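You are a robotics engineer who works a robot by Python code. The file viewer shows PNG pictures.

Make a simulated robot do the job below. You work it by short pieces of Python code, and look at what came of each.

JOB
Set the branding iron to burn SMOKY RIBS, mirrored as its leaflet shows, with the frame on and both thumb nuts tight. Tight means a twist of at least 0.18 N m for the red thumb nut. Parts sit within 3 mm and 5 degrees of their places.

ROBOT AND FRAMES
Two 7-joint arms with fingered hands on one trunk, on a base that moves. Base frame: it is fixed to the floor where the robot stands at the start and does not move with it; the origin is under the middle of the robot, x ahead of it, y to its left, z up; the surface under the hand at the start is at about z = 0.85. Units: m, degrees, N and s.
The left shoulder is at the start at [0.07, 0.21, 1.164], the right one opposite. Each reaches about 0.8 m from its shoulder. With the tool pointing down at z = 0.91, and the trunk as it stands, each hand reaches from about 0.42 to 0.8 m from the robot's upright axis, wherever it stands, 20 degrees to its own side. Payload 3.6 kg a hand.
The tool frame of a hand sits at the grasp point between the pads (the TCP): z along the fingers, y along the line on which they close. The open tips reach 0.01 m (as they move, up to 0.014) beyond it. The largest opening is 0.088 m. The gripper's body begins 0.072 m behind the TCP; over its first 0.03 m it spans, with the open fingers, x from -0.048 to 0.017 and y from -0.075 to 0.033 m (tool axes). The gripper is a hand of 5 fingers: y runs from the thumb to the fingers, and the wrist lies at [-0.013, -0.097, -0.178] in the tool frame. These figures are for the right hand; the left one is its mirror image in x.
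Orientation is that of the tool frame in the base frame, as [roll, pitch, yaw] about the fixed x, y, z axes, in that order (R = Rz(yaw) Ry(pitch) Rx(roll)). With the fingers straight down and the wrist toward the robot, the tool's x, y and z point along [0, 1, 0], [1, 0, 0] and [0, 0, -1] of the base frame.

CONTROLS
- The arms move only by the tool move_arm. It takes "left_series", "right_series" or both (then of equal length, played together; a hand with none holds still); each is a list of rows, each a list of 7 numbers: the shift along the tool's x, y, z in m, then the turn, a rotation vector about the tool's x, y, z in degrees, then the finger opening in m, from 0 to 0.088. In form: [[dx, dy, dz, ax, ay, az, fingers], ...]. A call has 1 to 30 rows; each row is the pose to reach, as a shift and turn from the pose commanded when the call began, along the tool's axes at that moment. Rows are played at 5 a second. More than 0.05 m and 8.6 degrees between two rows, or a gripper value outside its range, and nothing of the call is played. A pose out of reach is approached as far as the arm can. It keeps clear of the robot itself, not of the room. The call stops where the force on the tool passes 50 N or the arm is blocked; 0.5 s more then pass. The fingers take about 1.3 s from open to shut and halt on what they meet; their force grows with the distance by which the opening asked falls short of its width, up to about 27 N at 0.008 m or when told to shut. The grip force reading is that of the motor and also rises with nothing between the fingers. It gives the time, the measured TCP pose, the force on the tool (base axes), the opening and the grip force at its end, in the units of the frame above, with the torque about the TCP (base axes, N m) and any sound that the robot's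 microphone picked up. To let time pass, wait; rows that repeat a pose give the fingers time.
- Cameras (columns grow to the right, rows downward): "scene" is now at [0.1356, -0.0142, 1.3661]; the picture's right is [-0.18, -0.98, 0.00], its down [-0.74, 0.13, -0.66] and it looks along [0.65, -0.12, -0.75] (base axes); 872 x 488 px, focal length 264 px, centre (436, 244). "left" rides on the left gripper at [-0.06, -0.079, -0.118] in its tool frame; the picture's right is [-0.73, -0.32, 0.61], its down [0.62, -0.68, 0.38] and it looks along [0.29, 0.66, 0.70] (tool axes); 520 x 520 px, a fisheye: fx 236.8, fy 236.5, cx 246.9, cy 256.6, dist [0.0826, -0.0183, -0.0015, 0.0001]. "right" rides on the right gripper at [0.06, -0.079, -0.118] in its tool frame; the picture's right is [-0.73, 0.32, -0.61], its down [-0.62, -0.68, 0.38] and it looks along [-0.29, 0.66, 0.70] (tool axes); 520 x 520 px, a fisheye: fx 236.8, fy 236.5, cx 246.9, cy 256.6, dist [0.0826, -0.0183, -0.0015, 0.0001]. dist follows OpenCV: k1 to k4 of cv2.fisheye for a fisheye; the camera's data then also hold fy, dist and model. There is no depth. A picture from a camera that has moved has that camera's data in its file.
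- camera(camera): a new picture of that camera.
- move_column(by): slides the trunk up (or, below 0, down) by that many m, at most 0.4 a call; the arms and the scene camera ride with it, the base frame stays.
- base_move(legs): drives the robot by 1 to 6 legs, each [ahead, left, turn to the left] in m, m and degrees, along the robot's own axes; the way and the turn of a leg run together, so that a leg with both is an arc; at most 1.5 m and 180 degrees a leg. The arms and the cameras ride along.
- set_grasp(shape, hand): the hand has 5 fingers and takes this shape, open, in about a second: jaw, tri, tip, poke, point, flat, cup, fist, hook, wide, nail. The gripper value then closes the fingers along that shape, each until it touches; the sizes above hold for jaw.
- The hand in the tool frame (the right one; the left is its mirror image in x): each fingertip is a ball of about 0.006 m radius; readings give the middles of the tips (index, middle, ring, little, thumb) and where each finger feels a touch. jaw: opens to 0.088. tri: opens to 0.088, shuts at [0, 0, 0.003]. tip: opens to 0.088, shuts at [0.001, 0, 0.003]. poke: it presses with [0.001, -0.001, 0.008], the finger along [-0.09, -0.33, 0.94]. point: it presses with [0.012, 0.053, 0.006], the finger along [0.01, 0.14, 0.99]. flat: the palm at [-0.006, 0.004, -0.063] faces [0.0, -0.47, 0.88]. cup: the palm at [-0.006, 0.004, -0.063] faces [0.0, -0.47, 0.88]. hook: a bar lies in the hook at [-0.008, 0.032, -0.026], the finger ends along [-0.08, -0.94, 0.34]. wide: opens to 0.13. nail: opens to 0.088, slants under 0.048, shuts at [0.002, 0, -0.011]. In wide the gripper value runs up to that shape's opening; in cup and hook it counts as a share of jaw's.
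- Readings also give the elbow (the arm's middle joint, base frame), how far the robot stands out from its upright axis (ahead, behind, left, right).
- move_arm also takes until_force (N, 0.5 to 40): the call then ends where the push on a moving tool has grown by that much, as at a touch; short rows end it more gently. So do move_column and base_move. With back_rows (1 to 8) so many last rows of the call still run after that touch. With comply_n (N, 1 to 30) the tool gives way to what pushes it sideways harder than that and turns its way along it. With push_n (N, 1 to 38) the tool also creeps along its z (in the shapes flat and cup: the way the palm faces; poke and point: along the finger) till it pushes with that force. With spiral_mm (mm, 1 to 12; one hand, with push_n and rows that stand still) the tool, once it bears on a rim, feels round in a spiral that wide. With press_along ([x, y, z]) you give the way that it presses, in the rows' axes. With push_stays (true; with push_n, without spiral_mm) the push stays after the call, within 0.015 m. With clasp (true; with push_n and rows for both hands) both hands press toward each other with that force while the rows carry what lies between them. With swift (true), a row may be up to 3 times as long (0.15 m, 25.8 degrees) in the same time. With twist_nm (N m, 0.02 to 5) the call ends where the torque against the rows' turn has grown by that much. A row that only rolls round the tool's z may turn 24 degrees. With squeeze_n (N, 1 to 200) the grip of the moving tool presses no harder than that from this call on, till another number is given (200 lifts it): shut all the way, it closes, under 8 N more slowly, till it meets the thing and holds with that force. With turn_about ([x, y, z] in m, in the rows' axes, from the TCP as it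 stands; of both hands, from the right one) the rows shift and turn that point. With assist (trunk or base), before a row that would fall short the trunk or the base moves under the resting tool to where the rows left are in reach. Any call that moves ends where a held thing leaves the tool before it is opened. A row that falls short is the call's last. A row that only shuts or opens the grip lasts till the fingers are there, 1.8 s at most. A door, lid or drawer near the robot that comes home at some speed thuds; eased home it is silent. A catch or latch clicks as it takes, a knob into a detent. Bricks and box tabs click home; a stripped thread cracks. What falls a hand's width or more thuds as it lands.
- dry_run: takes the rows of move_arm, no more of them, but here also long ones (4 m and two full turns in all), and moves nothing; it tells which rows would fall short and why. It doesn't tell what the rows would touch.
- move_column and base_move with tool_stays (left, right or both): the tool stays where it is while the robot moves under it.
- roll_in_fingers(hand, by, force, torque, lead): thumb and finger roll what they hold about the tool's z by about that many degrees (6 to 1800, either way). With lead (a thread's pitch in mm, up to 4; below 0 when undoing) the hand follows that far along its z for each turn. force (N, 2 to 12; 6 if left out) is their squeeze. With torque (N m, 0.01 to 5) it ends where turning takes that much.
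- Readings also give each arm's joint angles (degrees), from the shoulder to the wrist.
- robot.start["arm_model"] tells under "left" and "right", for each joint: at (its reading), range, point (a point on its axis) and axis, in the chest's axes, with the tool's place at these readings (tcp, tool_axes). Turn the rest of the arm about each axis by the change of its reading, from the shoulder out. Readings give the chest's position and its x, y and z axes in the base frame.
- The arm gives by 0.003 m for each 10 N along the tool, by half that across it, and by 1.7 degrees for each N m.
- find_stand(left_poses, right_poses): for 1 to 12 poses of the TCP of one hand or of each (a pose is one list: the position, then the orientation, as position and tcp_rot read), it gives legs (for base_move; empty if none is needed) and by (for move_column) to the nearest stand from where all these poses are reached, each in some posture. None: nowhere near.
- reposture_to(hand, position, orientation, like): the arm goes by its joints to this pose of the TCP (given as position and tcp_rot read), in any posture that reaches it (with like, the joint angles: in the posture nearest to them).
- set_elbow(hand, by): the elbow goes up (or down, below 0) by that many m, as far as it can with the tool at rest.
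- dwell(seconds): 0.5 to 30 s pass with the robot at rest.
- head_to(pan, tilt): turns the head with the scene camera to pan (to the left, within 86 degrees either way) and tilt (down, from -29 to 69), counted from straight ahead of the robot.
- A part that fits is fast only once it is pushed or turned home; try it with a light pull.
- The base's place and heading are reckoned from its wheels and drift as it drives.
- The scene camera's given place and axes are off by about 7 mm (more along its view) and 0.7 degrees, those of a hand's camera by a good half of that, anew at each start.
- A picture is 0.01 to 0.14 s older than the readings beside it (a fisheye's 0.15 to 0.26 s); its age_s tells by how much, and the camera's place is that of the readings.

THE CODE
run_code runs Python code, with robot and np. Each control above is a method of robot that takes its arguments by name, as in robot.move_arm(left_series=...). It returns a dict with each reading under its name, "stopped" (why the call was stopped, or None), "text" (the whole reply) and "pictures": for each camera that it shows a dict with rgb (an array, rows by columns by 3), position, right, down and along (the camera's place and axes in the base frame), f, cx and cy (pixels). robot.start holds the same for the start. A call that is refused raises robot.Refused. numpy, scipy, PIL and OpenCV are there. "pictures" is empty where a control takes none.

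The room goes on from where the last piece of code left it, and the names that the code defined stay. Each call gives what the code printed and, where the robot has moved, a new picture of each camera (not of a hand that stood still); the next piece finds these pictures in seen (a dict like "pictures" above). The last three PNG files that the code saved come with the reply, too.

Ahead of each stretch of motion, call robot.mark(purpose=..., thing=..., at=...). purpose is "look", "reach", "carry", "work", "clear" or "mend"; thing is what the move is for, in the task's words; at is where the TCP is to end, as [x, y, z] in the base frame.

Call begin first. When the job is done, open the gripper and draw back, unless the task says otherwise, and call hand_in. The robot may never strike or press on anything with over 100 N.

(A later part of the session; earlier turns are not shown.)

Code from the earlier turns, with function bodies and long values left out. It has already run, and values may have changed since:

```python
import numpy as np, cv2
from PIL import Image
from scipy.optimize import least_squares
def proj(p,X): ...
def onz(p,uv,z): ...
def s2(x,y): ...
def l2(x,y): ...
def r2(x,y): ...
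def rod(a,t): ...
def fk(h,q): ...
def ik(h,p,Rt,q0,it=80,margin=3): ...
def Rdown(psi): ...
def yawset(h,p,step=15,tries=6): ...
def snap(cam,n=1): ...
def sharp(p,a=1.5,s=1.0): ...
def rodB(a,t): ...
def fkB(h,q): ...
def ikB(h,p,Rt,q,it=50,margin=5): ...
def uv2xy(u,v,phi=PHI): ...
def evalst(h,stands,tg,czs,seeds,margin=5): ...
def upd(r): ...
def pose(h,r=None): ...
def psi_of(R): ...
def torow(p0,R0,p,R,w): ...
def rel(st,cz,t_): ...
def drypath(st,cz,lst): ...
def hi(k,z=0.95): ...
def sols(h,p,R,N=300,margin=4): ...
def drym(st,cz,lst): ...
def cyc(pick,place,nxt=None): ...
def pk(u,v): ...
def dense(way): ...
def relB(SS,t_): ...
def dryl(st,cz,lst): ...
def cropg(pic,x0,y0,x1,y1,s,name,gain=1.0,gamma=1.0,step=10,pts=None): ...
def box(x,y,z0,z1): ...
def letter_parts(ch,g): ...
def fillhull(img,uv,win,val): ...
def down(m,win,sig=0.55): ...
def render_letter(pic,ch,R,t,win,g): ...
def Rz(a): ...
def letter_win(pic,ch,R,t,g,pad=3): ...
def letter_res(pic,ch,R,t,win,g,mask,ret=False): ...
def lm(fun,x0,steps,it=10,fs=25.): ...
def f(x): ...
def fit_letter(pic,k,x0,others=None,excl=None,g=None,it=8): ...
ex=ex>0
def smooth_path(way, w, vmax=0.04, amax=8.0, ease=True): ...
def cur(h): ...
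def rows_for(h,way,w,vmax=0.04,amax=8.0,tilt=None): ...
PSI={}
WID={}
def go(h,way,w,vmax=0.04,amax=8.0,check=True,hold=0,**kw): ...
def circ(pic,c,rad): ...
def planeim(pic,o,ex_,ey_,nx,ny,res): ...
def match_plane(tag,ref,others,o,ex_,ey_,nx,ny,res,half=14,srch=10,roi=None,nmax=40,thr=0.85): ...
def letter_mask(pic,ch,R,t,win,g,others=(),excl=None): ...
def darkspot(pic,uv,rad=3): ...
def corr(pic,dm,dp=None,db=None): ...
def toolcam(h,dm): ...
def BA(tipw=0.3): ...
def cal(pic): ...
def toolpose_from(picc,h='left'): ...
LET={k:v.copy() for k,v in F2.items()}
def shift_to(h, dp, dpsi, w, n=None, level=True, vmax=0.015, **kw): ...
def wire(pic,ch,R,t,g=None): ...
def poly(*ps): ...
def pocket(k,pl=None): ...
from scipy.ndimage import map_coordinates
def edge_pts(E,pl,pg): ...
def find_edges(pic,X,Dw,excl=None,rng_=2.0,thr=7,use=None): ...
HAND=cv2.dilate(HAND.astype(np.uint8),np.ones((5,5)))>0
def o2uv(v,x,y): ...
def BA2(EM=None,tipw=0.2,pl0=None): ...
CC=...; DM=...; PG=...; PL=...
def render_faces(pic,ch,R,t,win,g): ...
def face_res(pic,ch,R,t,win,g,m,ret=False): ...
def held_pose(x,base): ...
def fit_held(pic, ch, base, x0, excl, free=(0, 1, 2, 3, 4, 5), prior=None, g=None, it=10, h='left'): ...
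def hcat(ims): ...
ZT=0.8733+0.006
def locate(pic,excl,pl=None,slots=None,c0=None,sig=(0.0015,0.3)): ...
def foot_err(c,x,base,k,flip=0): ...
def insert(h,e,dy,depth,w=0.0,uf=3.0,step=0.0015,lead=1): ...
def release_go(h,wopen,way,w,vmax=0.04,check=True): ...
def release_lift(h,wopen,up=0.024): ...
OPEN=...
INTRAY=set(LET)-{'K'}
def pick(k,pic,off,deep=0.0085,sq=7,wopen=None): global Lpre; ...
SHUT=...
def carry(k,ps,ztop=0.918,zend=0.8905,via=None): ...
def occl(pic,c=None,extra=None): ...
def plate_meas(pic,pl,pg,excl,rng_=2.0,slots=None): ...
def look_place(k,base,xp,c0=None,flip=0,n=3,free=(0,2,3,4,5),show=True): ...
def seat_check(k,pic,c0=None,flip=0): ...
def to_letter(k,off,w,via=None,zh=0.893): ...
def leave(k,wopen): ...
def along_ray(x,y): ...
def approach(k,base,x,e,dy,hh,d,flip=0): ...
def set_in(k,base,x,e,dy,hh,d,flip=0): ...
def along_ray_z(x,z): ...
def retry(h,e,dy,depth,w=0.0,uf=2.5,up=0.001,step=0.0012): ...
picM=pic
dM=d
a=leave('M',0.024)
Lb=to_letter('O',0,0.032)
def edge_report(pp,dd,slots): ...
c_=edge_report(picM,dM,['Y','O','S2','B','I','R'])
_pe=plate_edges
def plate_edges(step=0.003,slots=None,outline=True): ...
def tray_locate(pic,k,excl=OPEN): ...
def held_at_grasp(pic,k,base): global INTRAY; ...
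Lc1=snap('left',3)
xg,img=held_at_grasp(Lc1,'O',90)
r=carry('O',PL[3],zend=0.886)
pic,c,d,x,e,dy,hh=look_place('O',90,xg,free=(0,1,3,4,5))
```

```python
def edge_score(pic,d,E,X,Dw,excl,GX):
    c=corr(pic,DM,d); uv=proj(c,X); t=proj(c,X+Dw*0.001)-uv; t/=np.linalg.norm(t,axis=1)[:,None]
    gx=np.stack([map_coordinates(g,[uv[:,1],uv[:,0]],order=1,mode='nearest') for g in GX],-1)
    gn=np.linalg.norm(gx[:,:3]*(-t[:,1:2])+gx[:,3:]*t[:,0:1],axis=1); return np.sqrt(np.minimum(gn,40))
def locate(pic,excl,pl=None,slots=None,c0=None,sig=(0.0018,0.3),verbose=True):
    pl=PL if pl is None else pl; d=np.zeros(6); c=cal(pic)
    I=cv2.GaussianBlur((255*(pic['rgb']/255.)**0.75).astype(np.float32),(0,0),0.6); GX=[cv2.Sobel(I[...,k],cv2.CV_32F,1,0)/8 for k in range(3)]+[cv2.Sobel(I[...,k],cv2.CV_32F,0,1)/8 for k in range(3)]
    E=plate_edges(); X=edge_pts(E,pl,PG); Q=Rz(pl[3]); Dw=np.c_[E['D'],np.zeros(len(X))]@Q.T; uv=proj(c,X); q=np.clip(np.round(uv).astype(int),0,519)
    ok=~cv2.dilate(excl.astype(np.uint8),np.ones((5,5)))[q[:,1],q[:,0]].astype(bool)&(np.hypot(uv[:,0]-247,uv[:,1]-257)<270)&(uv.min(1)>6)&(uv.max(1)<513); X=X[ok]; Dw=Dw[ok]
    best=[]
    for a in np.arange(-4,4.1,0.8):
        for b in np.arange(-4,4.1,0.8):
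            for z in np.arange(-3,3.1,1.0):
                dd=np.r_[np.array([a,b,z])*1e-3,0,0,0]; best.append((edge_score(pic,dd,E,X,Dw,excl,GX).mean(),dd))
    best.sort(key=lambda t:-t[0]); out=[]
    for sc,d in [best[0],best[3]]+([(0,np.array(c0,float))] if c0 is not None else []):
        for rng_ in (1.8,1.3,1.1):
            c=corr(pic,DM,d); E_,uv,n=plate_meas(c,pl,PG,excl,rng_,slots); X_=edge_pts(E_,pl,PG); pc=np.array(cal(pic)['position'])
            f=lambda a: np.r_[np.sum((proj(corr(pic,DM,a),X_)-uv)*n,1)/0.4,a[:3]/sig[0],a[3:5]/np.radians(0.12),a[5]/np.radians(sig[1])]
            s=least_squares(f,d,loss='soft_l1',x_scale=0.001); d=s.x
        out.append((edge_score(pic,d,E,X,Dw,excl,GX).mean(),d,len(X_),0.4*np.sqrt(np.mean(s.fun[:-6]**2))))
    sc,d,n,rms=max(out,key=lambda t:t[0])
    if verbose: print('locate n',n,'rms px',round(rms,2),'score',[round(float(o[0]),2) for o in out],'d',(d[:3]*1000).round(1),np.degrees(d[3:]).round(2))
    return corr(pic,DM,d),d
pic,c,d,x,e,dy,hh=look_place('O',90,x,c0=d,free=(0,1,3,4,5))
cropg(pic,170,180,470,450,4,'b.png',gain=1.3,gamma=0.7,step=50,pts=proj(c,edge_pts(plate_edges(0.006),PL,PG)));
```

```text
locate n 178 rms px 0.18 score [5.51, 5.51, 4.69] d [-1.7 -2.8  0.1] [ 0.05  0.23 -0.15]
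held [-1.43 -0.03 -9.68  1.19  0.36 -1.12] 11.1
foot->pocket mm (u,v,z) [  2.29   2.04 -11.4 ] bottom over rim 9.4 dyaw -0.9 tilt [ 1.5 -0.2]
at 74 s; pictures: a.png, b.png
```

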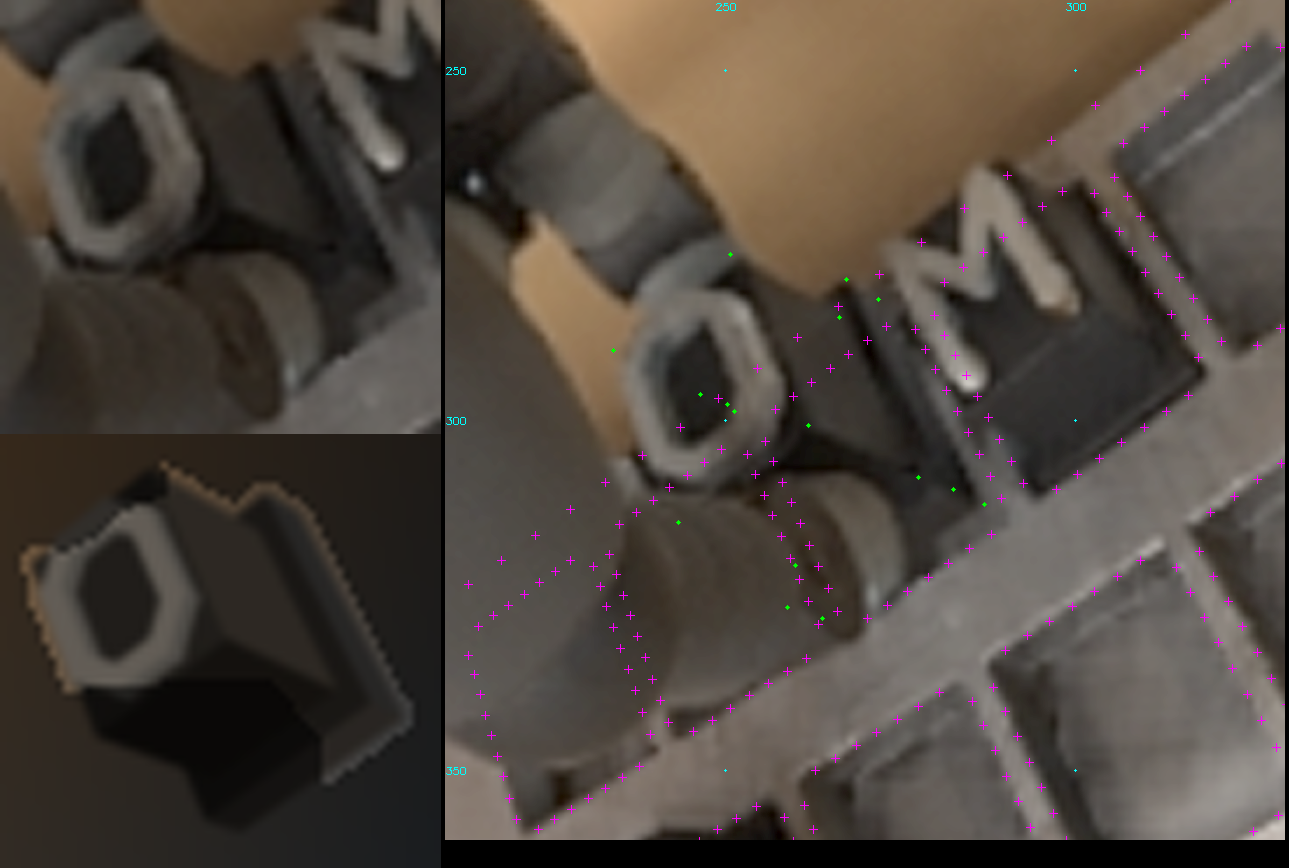

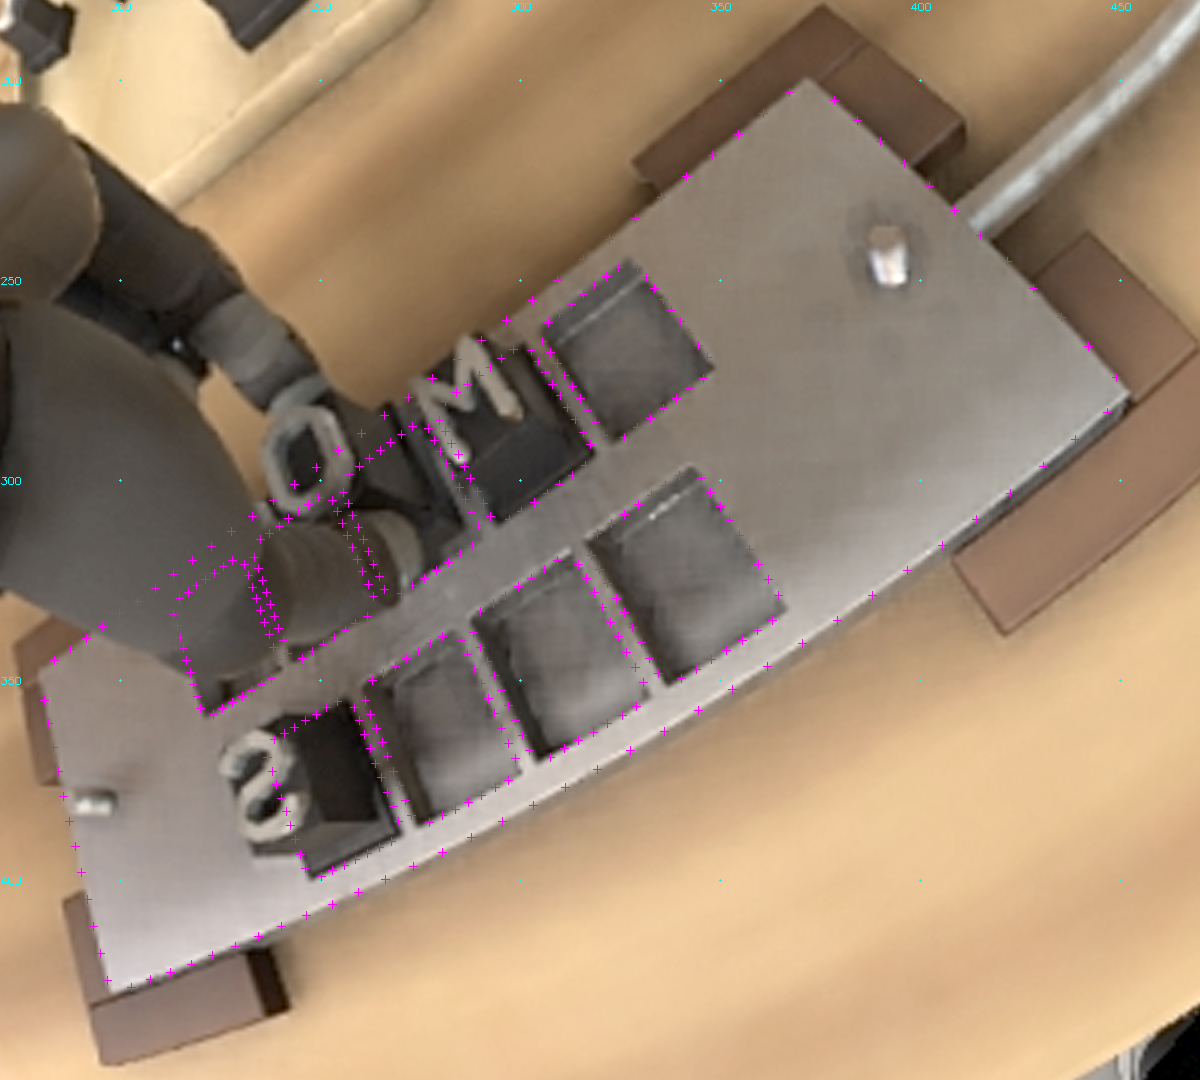

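```python
FZ=(0,1,3,4,5)
def approach(k,base,x,e,dy,hh,d,flip=0):
    n=np.linalg.norm(e[:2]); g=(n+min(0.0004,0.3*n))/max(n,1e-6)
    r=shift_to('left',[e[0]*g,e[1]*g,-(hh-0.0025)],dy*0.7,0.0,n=2)
    return look_place(k,base,x,c0=d,flip=flip,free=FZ)
def set_in(k,base,x,e,dy,hh,d,flip=0,g=1.0):
    r=insert('left',e*g,dy*0.5 if abs(dy)>1.2 else 0,hh+0.0095,uf=2.5,step=0.0012,lead=1)
    return look_place(k,base,x,c0=d,flip=flip,free=FZ)
pic,c,d,x,e,dy,hh=approach('O',90,x,e,dy,hh,d); Image.open('a.png').save('b.png')
if np.linalg.norm(e[:2])<0.0014 and abs(dy)<2.5: pic,c,d,x,e,dy,hh=set_in('O',90,x,e,dy,hh,d)
```

```text
left stop None pos [0.5427, 0.2348, 0.881] rot [-179.8, 0.2, 75.2] w 0.0168 grip 10.4 F [0.7, -0.2, -0.2] tips [[-0.0015, 0.0133, 0.0027], [-0.0009, -0.0141, 0.002]]
locate n 168 rms px 0.19 score [5.52, 5.52, 5.52] d [-0.8 -2.5  2.6] [ 0.1   0.22 -0.12]
held [-1.42 -0.05 -9.68  1.18  0.31 -1.11] 10.6
foot->pocket mm (u,v,z) [ 0.22 -0.42 -6.45] bottom over rim 4.5 dyaw -0.5 tilt [ 1.6 -0.2]
stop stopped in row 5 (left hand): the force on the tool changed by as much as was asked; the commanded pose now lies on the row's line, as far along as the tool got pos [0.5435, 0.2338, 0.8782] sank mm 2.8 w 0.0169 F [-0.4, 0.7, -0.2] []
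locate n 167 rms px 0.2 score [5.48, 5.48, 5.48] d [-0.2 -1.7 -1.4] [ 0.14  0.29 -0.21]
held [-0.99 -0.39 -9.68  1.21  0.45 -0.21] 10.4
foot->pocket mm (u,v,z) [-0.38 -0.8  -2.05] bottom over rim 0.0 dyaw 0.4 tilt [ 1.6 -0.4]
at 77 s; pictures: scene, left, b.png, a.png
```

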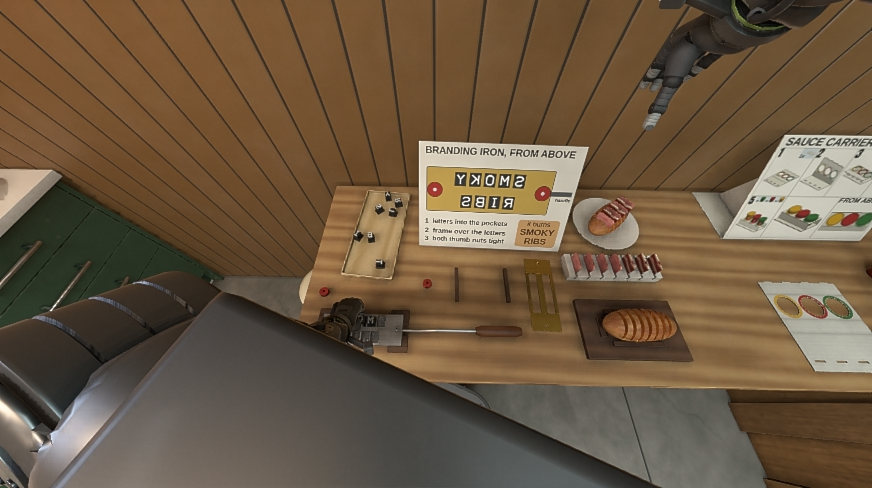

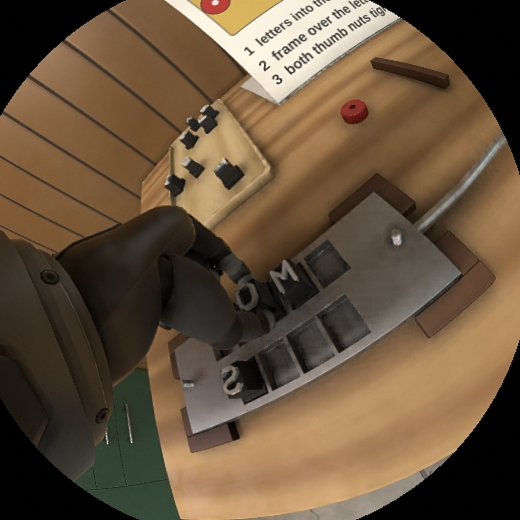

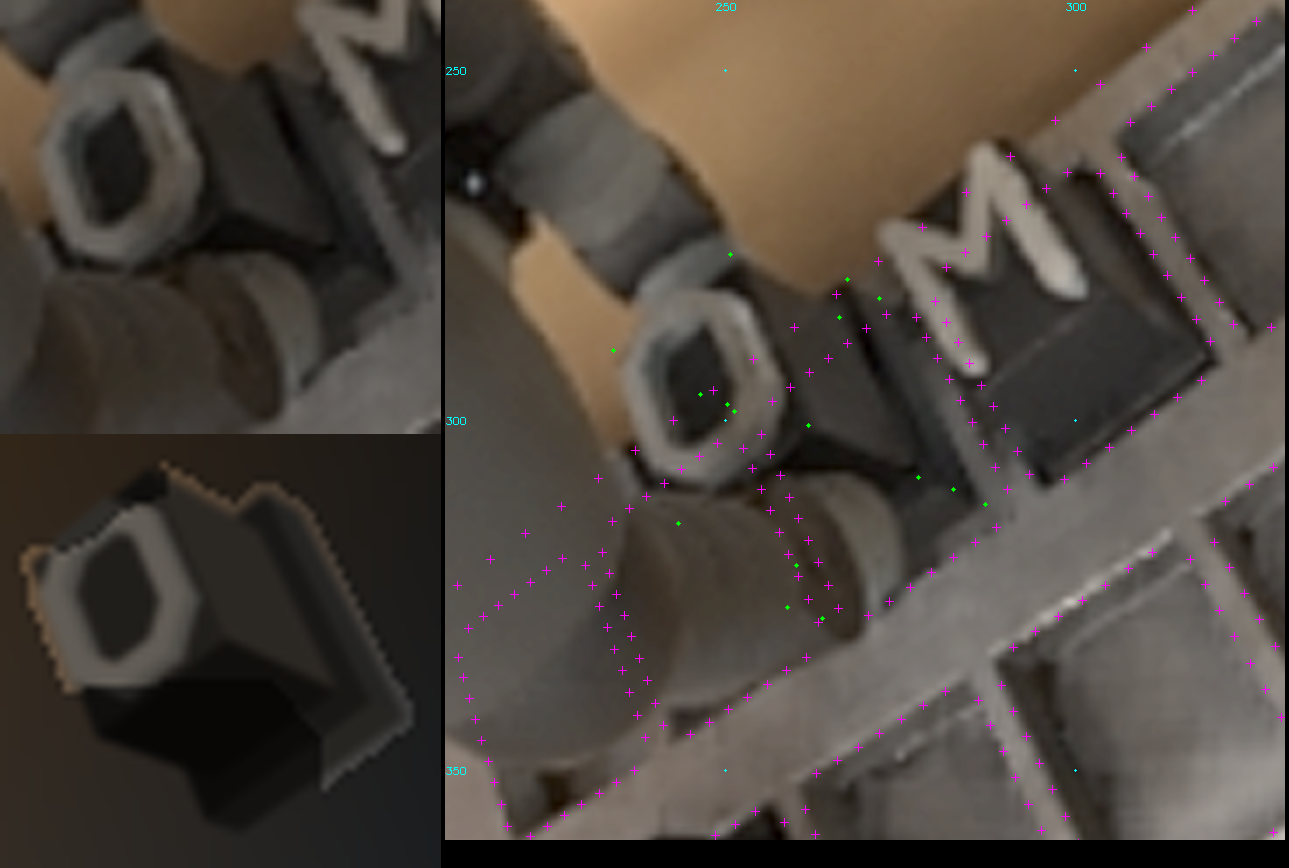

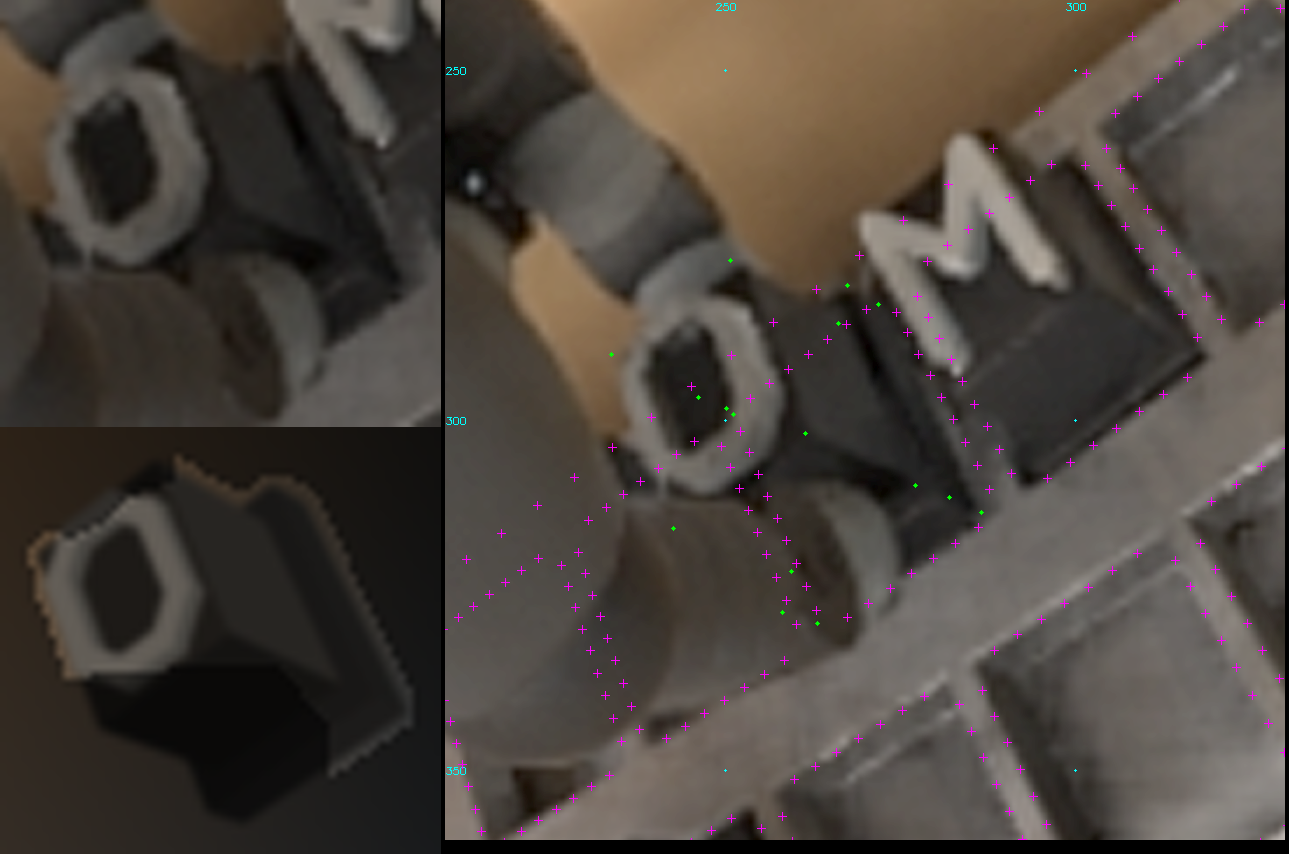

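```python
r=insert('left',e*1.1,0,0.0095,uf=3.0,step=0.0012,lead=2)
pic,c,d,x,e,dy,hh=look_place('O',90,x,c0=d,free=FZ)
```

```text
stop stopped in row 8 (left hand): the force on the tool changed by as much as was asked; the commanded pose now lies on the row's line, as far along as the tool got pos [0.5426, 0.2331, 0.8746] sank mm 3.6 w 0.0142 F [0.3, 0.3, 0.2] []
locate n 168 rms px 0.15 score [5.53, 5.53, 5.53] d [-1.5 -1.5 -0.5] [-0.    0.24 -0.21]
held [-1.13 -0.04 -9.68 -1.35  3.77 -1.37] 10.5
foot->pocket mm (u,v,z) [-1.43 -1.16  2.33] bottom over rim -4.3 dyaw -0.2 tilt [-1.4 -3.6]
at 79 s; pictures: scene, left, a.png
```

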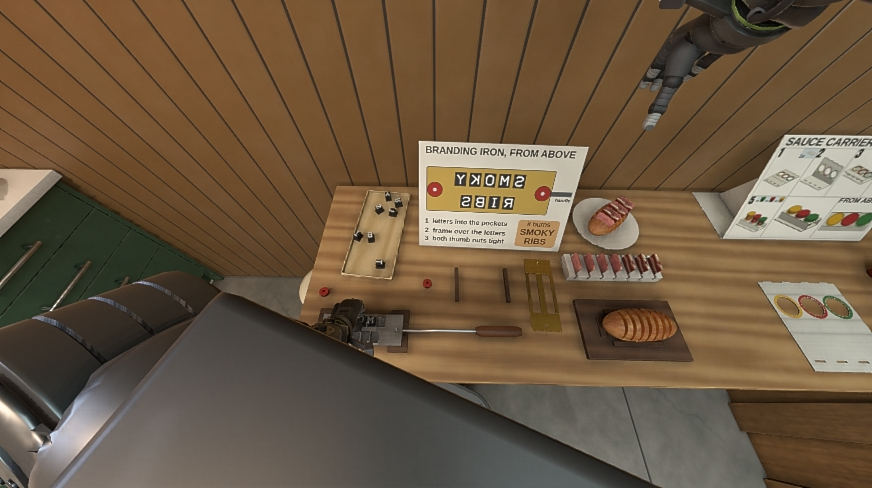

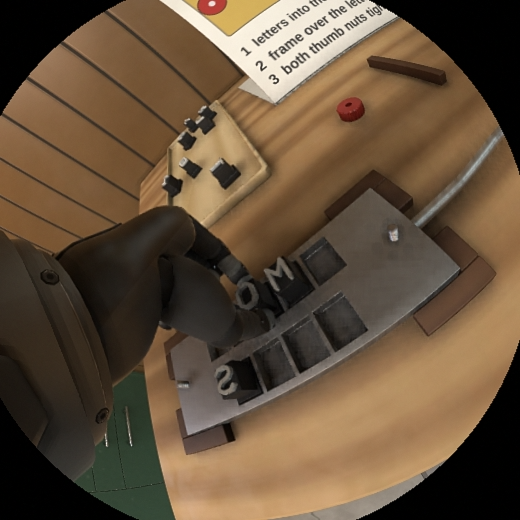

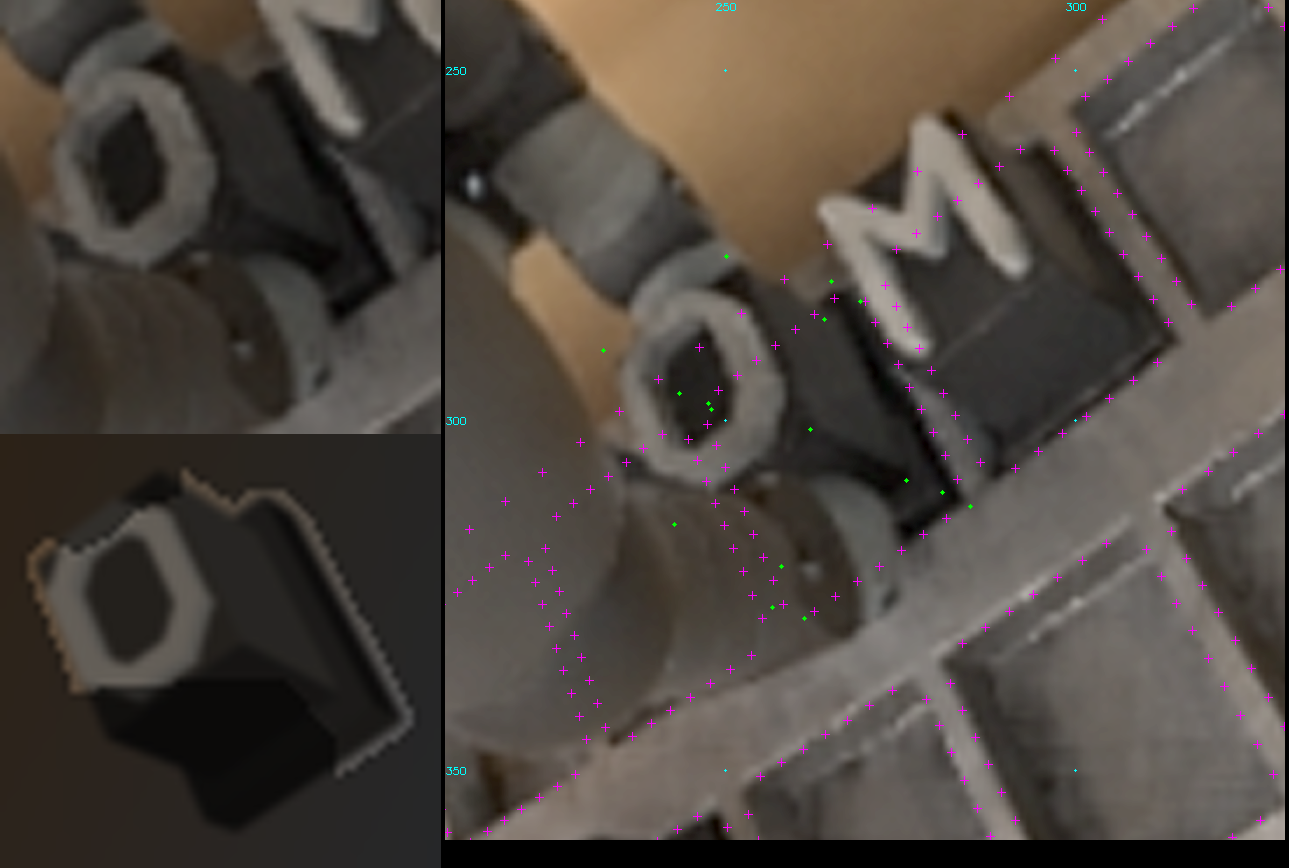

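```python
a=leave('O',0.027); Image.fromarray(a).save('b.png'); Lx=snap('left',2)
cropg(Lx,200,220,360,420,5,'c.png',gain=1.5,gamma=0.7,step=50)
Lb=to_letter('S2',0,0.031)
cropg(Lb,210,230,340,360,5,'a.png',gain=1.3,gamma=0.7);
```

```text
stop None [0.5431, 0.2329, 0.898] 0.028
locate n 167 rms px 0.19 score [5.56, 5.56] d [-0.1 -1.1 -2.4] [ 0.04  0.23 -0.3 ]
left rows 13 stop None pos [0.8934 0.146  0.8899] rot [180.0, 0.2, 29.3] err mm [-2.1  1.1 -3.1] w 0.031 grip 0.0 F [0.0, -0.2, 0.2]
q [36.5, 49.2, -54.6, 53.2, 98.0, -33.7, -47.3]
at 84 s; pictures: scene, left, b.png, c.png, a.png
```

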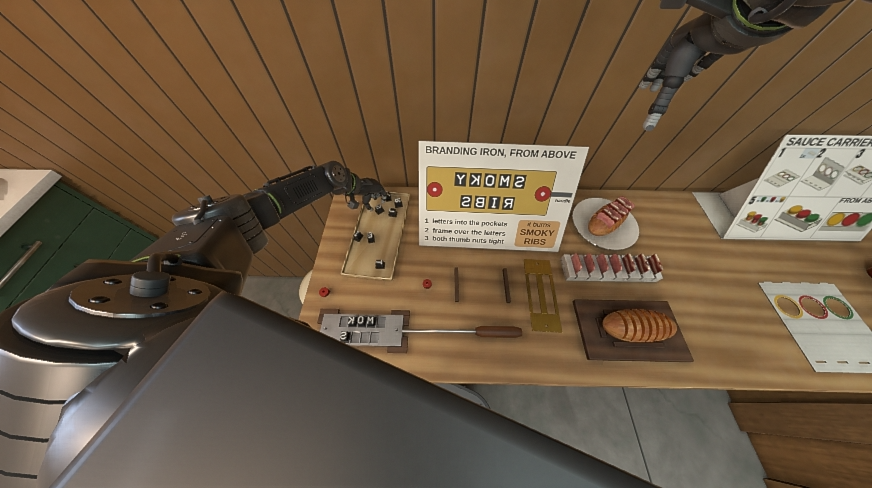

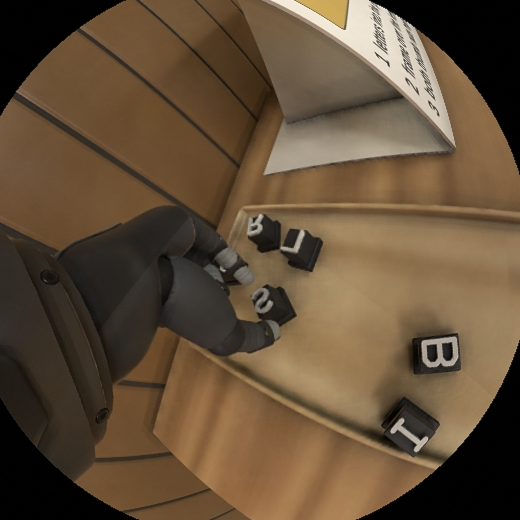

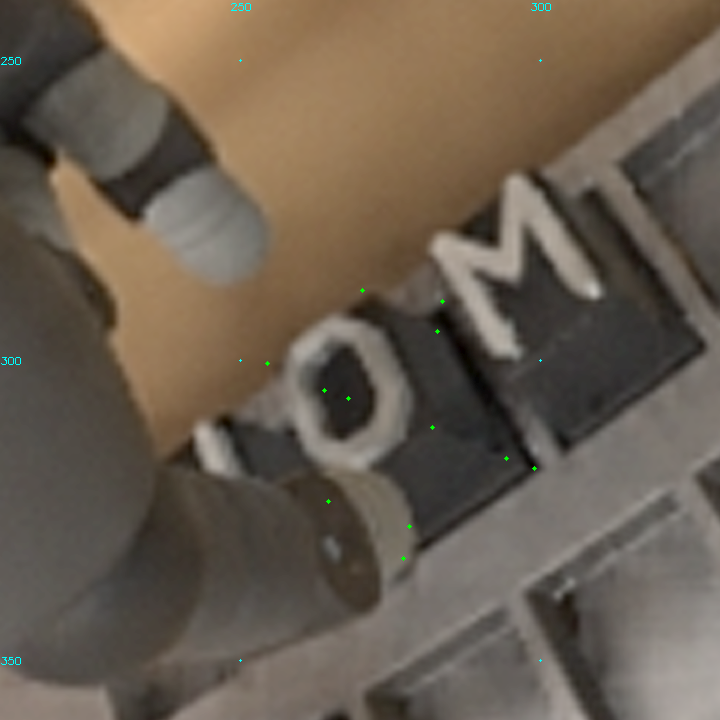

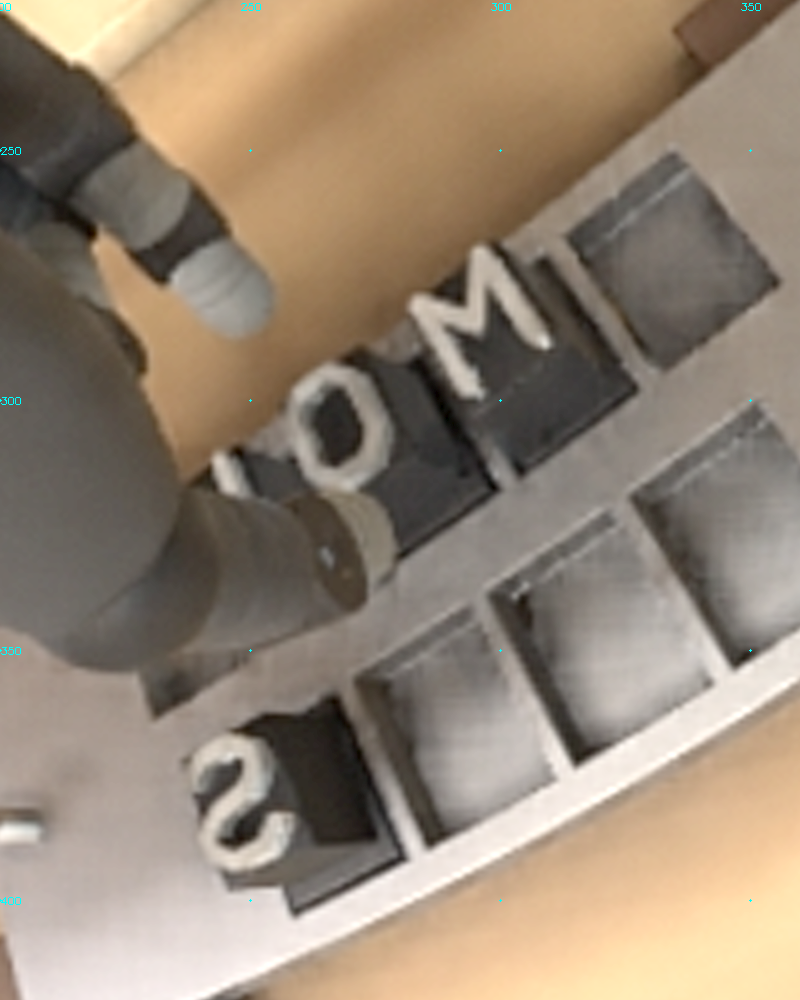

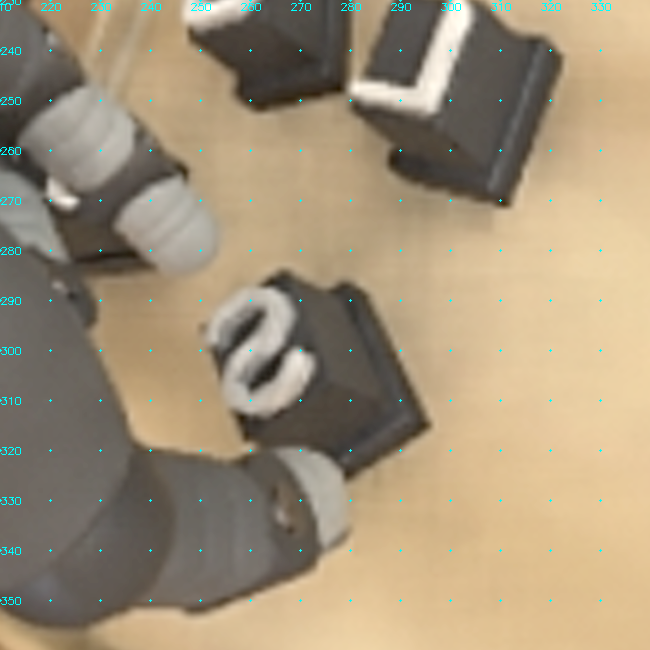

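```python
cb=cal(Lb); Q=Rz(PL[3])
for uv in ((153,430),(178,340),(238,166),(268,90),(264,174),(454,149)): print(uv,Q.T@onz(cb,uv,0.849))
print('Y',Q.T@LET['Y'][:3],'R',Q.T@LET['R'][:3],'L',Q.T@LET['L'][:3])
xl=LET['L'].copy(); xl[3]-=180; xl,rms,_=fit_letter(CC['L2'],'L',xl,LET,ex); print(xl,rms); LET['L']=xl
r=pick('S2',Lb,0,sq=10)
Lc1=snap('left',3); xg,img=held_at_grasp(Lc1,'S2',90)
assert 0.012<r['left_width']<0.021 and abs(xg[0])<0.003 and np.abs(xg[3:]).max()<5
r=carry('S2',PL[3],zend=0.885)
pic,c,d,x,e,dy,hh=look_place('S2',90,xg,free=FZ)
Image.fromarray(hcat([cropg(q,225,265,300,340,6,None,gain=1.3,gamma=0.7) for q in (Lpre,Lc1,pic)])).save('b.png')
```

```text
(153, 430) [0.9432 0.5268 0.849 ]
(178, 340) [0.9454 0.4179 0.849 ]
(238, 166) [0.9473 0.187  0.849 ]
(268, 90) [0.9502 0.0031 0.849 ]
(264, 174) [0.8947 0.2143 0.849 ]
(454, 149) [0.7023 0.2204 0.849 ]
Y [0.8875 0.3393 0.8793] R [0.8588 0.3017 0.8793] L [0.8189 0.3161 0.8793]
[   0.8723    0.1037    0.8793 -113.2287] 8.462932865212924
tray d [1.3 0.6 0.6] [ 0.03 -0.03  0.27] [('L', [-2.3, -0.8, -0.9], 13.8), ('B', [-1.2, -0.6, -3.0], 14.4), ('S2', [-2.1, -0.8, -1.3], 10.6), ('R', [-2.2, -1.1, 0.3], 13.3)]
S2 [  0.8954   0.145    0.8793 -62.1959] shift [  2.   -3.  -19.7] -1.1
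None [0.8971, 0.1426, 0.8721] [-0.9, 0.3, 0.6]
w 0.0165 grip 9.7 touch [[-0.0004, 0.0094, 0.0031], None, None, None, [-0.0003, -0.0111, 0.0015]] tips [[-0.0002, 0.0119, 0.0034], [0.0004, -0.0147, 0.0021]] F [0.2, -1.3, 0.1]
tray d [ 0.4  1.2 -1. ] [0.05 0.01 0.1 ] [('L', [-0.1, -2.1, -0.5], 14.0), ('R', [0.7, -2.7, 1.5], 14.1)]
at grasp [-0.67 -0.26 -7.89 -0.12  1.33  0.73] 10.7
18 None [0.5281, 0.1874, 0.8871] [179.9, 0.2, 75.1] w 0.0165 touch [[-0.0003, 0.009, 0.0027], None, None, None, [0.0009, -0.0117, 0.0021]] q [-21.3, 54.3, -51.0, 127.6, -27.4, -72.2, 97.5]
locate n 152 rms px 0.18 score [5.52, 5.52] d [-1.2 -1.6 -2.7] [ 0.1   0.02 -0.14]
held [-0.54 -0.19 -7.89  0.93  0.12 -0.51] 11.2
foot->pocket mm (u,v,z) [ 2.7   0.06 -6.58] bottom over rim 4.6 dyaw 0.2 tilt [ 0.9 -0. ]
at 92 s; pictures: scene, left, a.png, b.png
```

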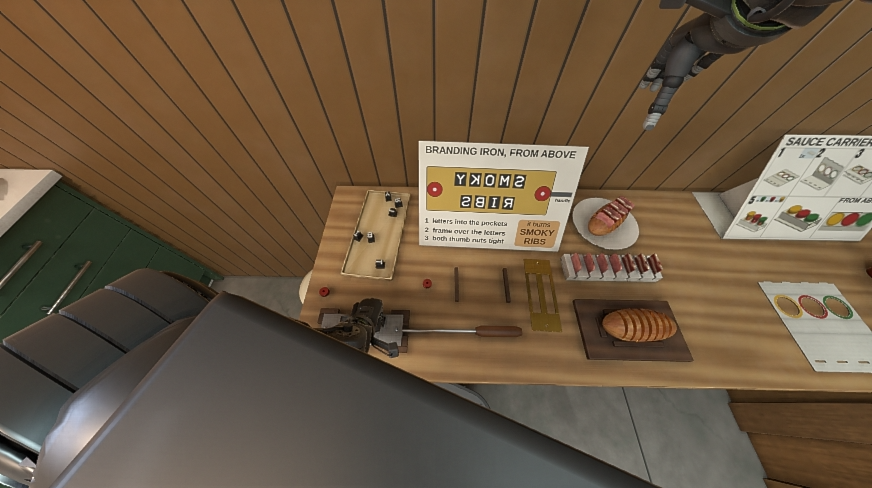

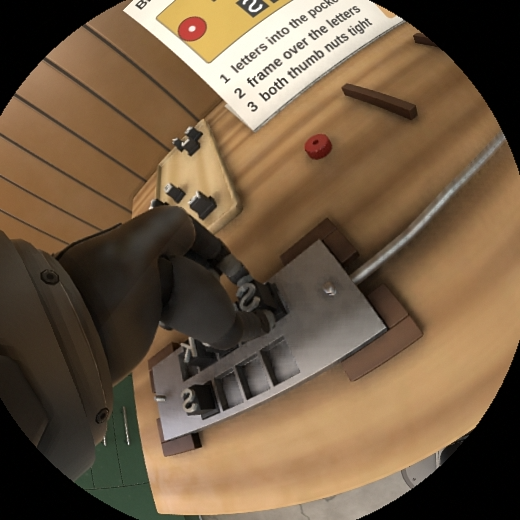

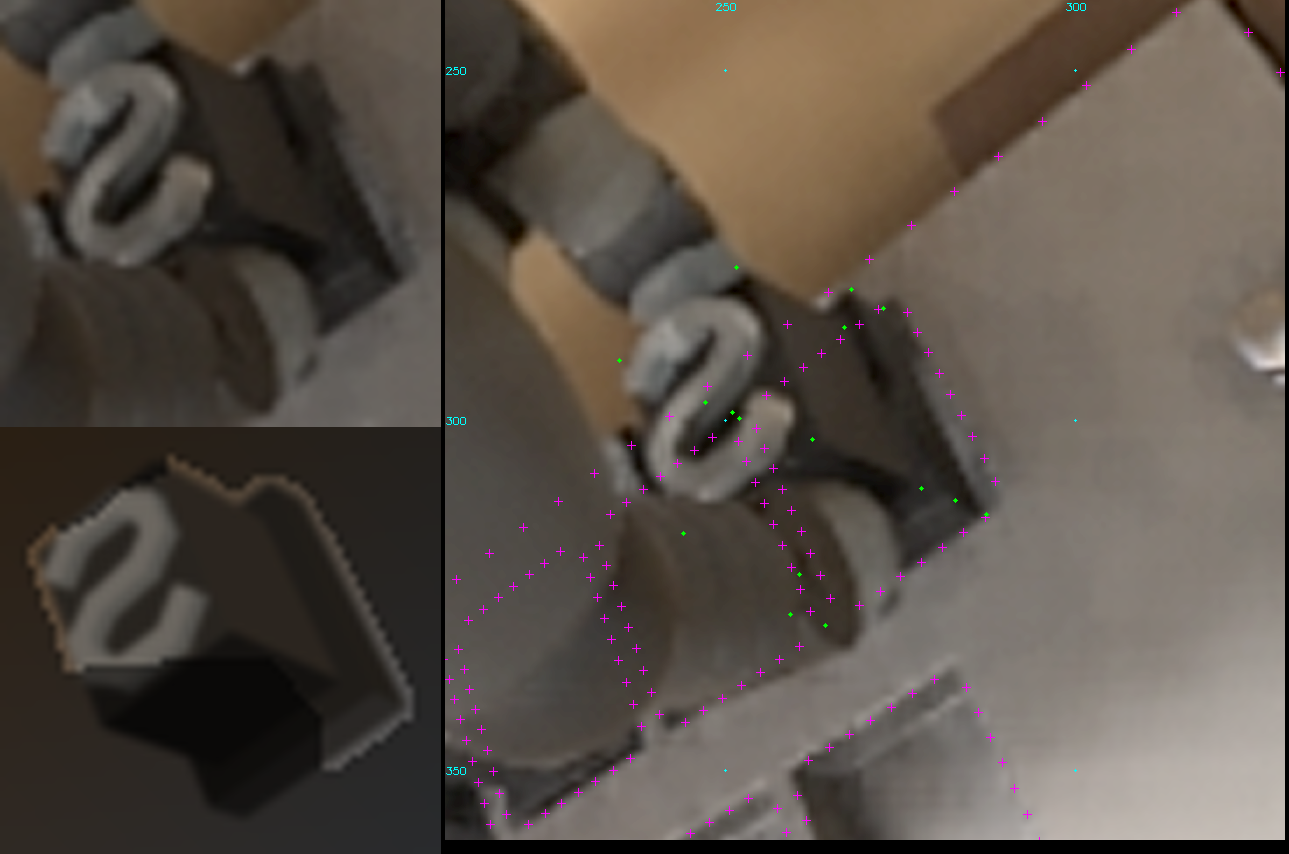

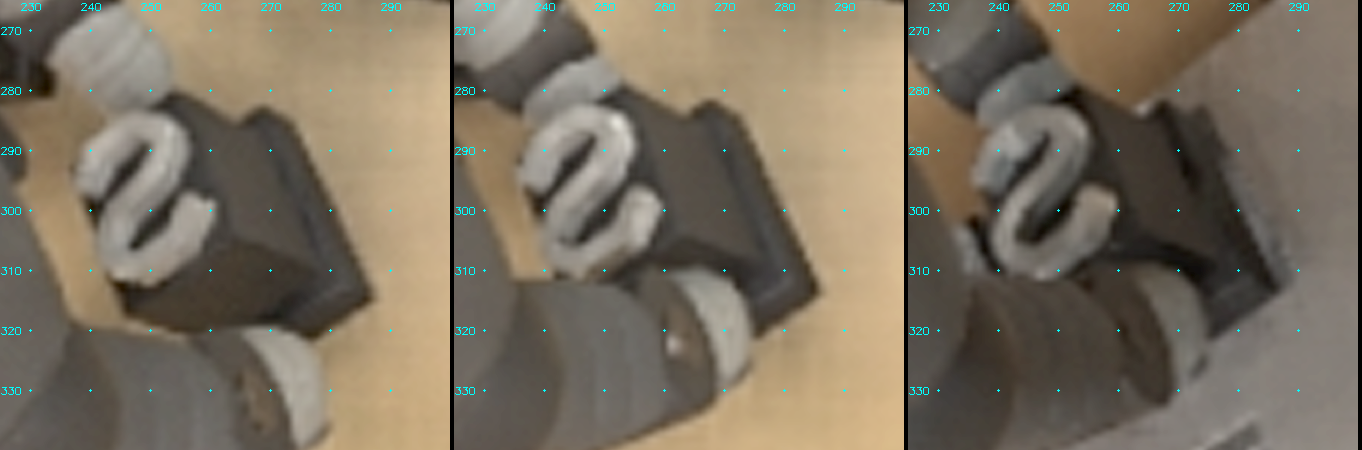

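```python
def approach(k,base,x,e,dy,hh,d,flip=0,gap=0.0015):
    p0,R0=pose('left'); v=np.array([e[0],e[1],-(hh-gap)]); dps=dy*0.7
    rows=[[*map(float,R0.T@(v*[1,1,s])),0,0,float(-dps),0.0] for s in (0.5,1.0,1.0)]
    r=upd(robot.move_arm(left_series=rows)); PSI['left']+=dps; print(r['stopped'],r['left_position'],r['left_width'],r['left_ft_force'])
    return look_place(k,base,x,c0=d,flip=flip,free=FZ)
def set_in(k,base,x,e,dy,hh,d,flip=0,g=1.0):
    r=insert('left',e*g,dy*0.5 if abs(dy)>1.2 else 0,hh+0.0095,uf=3.0,step=0.0012,lead=1 if np.linalg.norm(e[:2])<0.0007 else 2)
    return look_place(k,base,x,c0=d,flip=flip,free=FZ)
pic,c,d,x,e,dy,hh=approach('S2',90,x,e,dy,hh,d); Image.open('a.png').save('b.png')
if np.linalg.norm(e[:2])<0.0016 and abs(dy)<2.5: pic,c,d,x,e,dy,hh=set_in('S2',90,x,e,dy,hh,d)
```

```text
None [0.5318, 0.1865, 0.8819] 0.0165 [0.4, -0.4, -0.5]
locate n 148 rms px 0.19 score [5.55, 5.55, 4.36] d [-1.6 -0.8  0.4] [ 0.01  0.05 -0.07]
held [-0.54 -0.15 -7.89  1.    0.63 -0.45] 10.3
foot->pocket mm (u,v,z) [-0.98 -0.95 -4.  ] bottom over rim 2.0 dyaw -0.2 tilt [ 1.  -0.6]
stop stopped in row 12 (left hand): the force on the tool changed by as much as was asked; the commanded pose now lies on the row's line, as far along as the tool got pos [0.5311, 0.1864, 0.8746] sank mm 7.3 w 0.0165 F [-0.2, 0.9, -0.7] []
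locate n 144 rms px 0.19 score [5.6, 5.6, 4.59] d [ 0.3 -1.  -2.6] [ 0.08  0.06 -0.14]
held [-0.62 -0.14 -7.89  0.84 -0.33 -0.21] 10.9
foot->pocket mm (u,v,z) [-0.92  0.13  4.88] bottom over rim -6.9 dyaw 0.0 tilt [0.9 0.4]
at 95 s; pictures: scene, left, b.png, a.png
```

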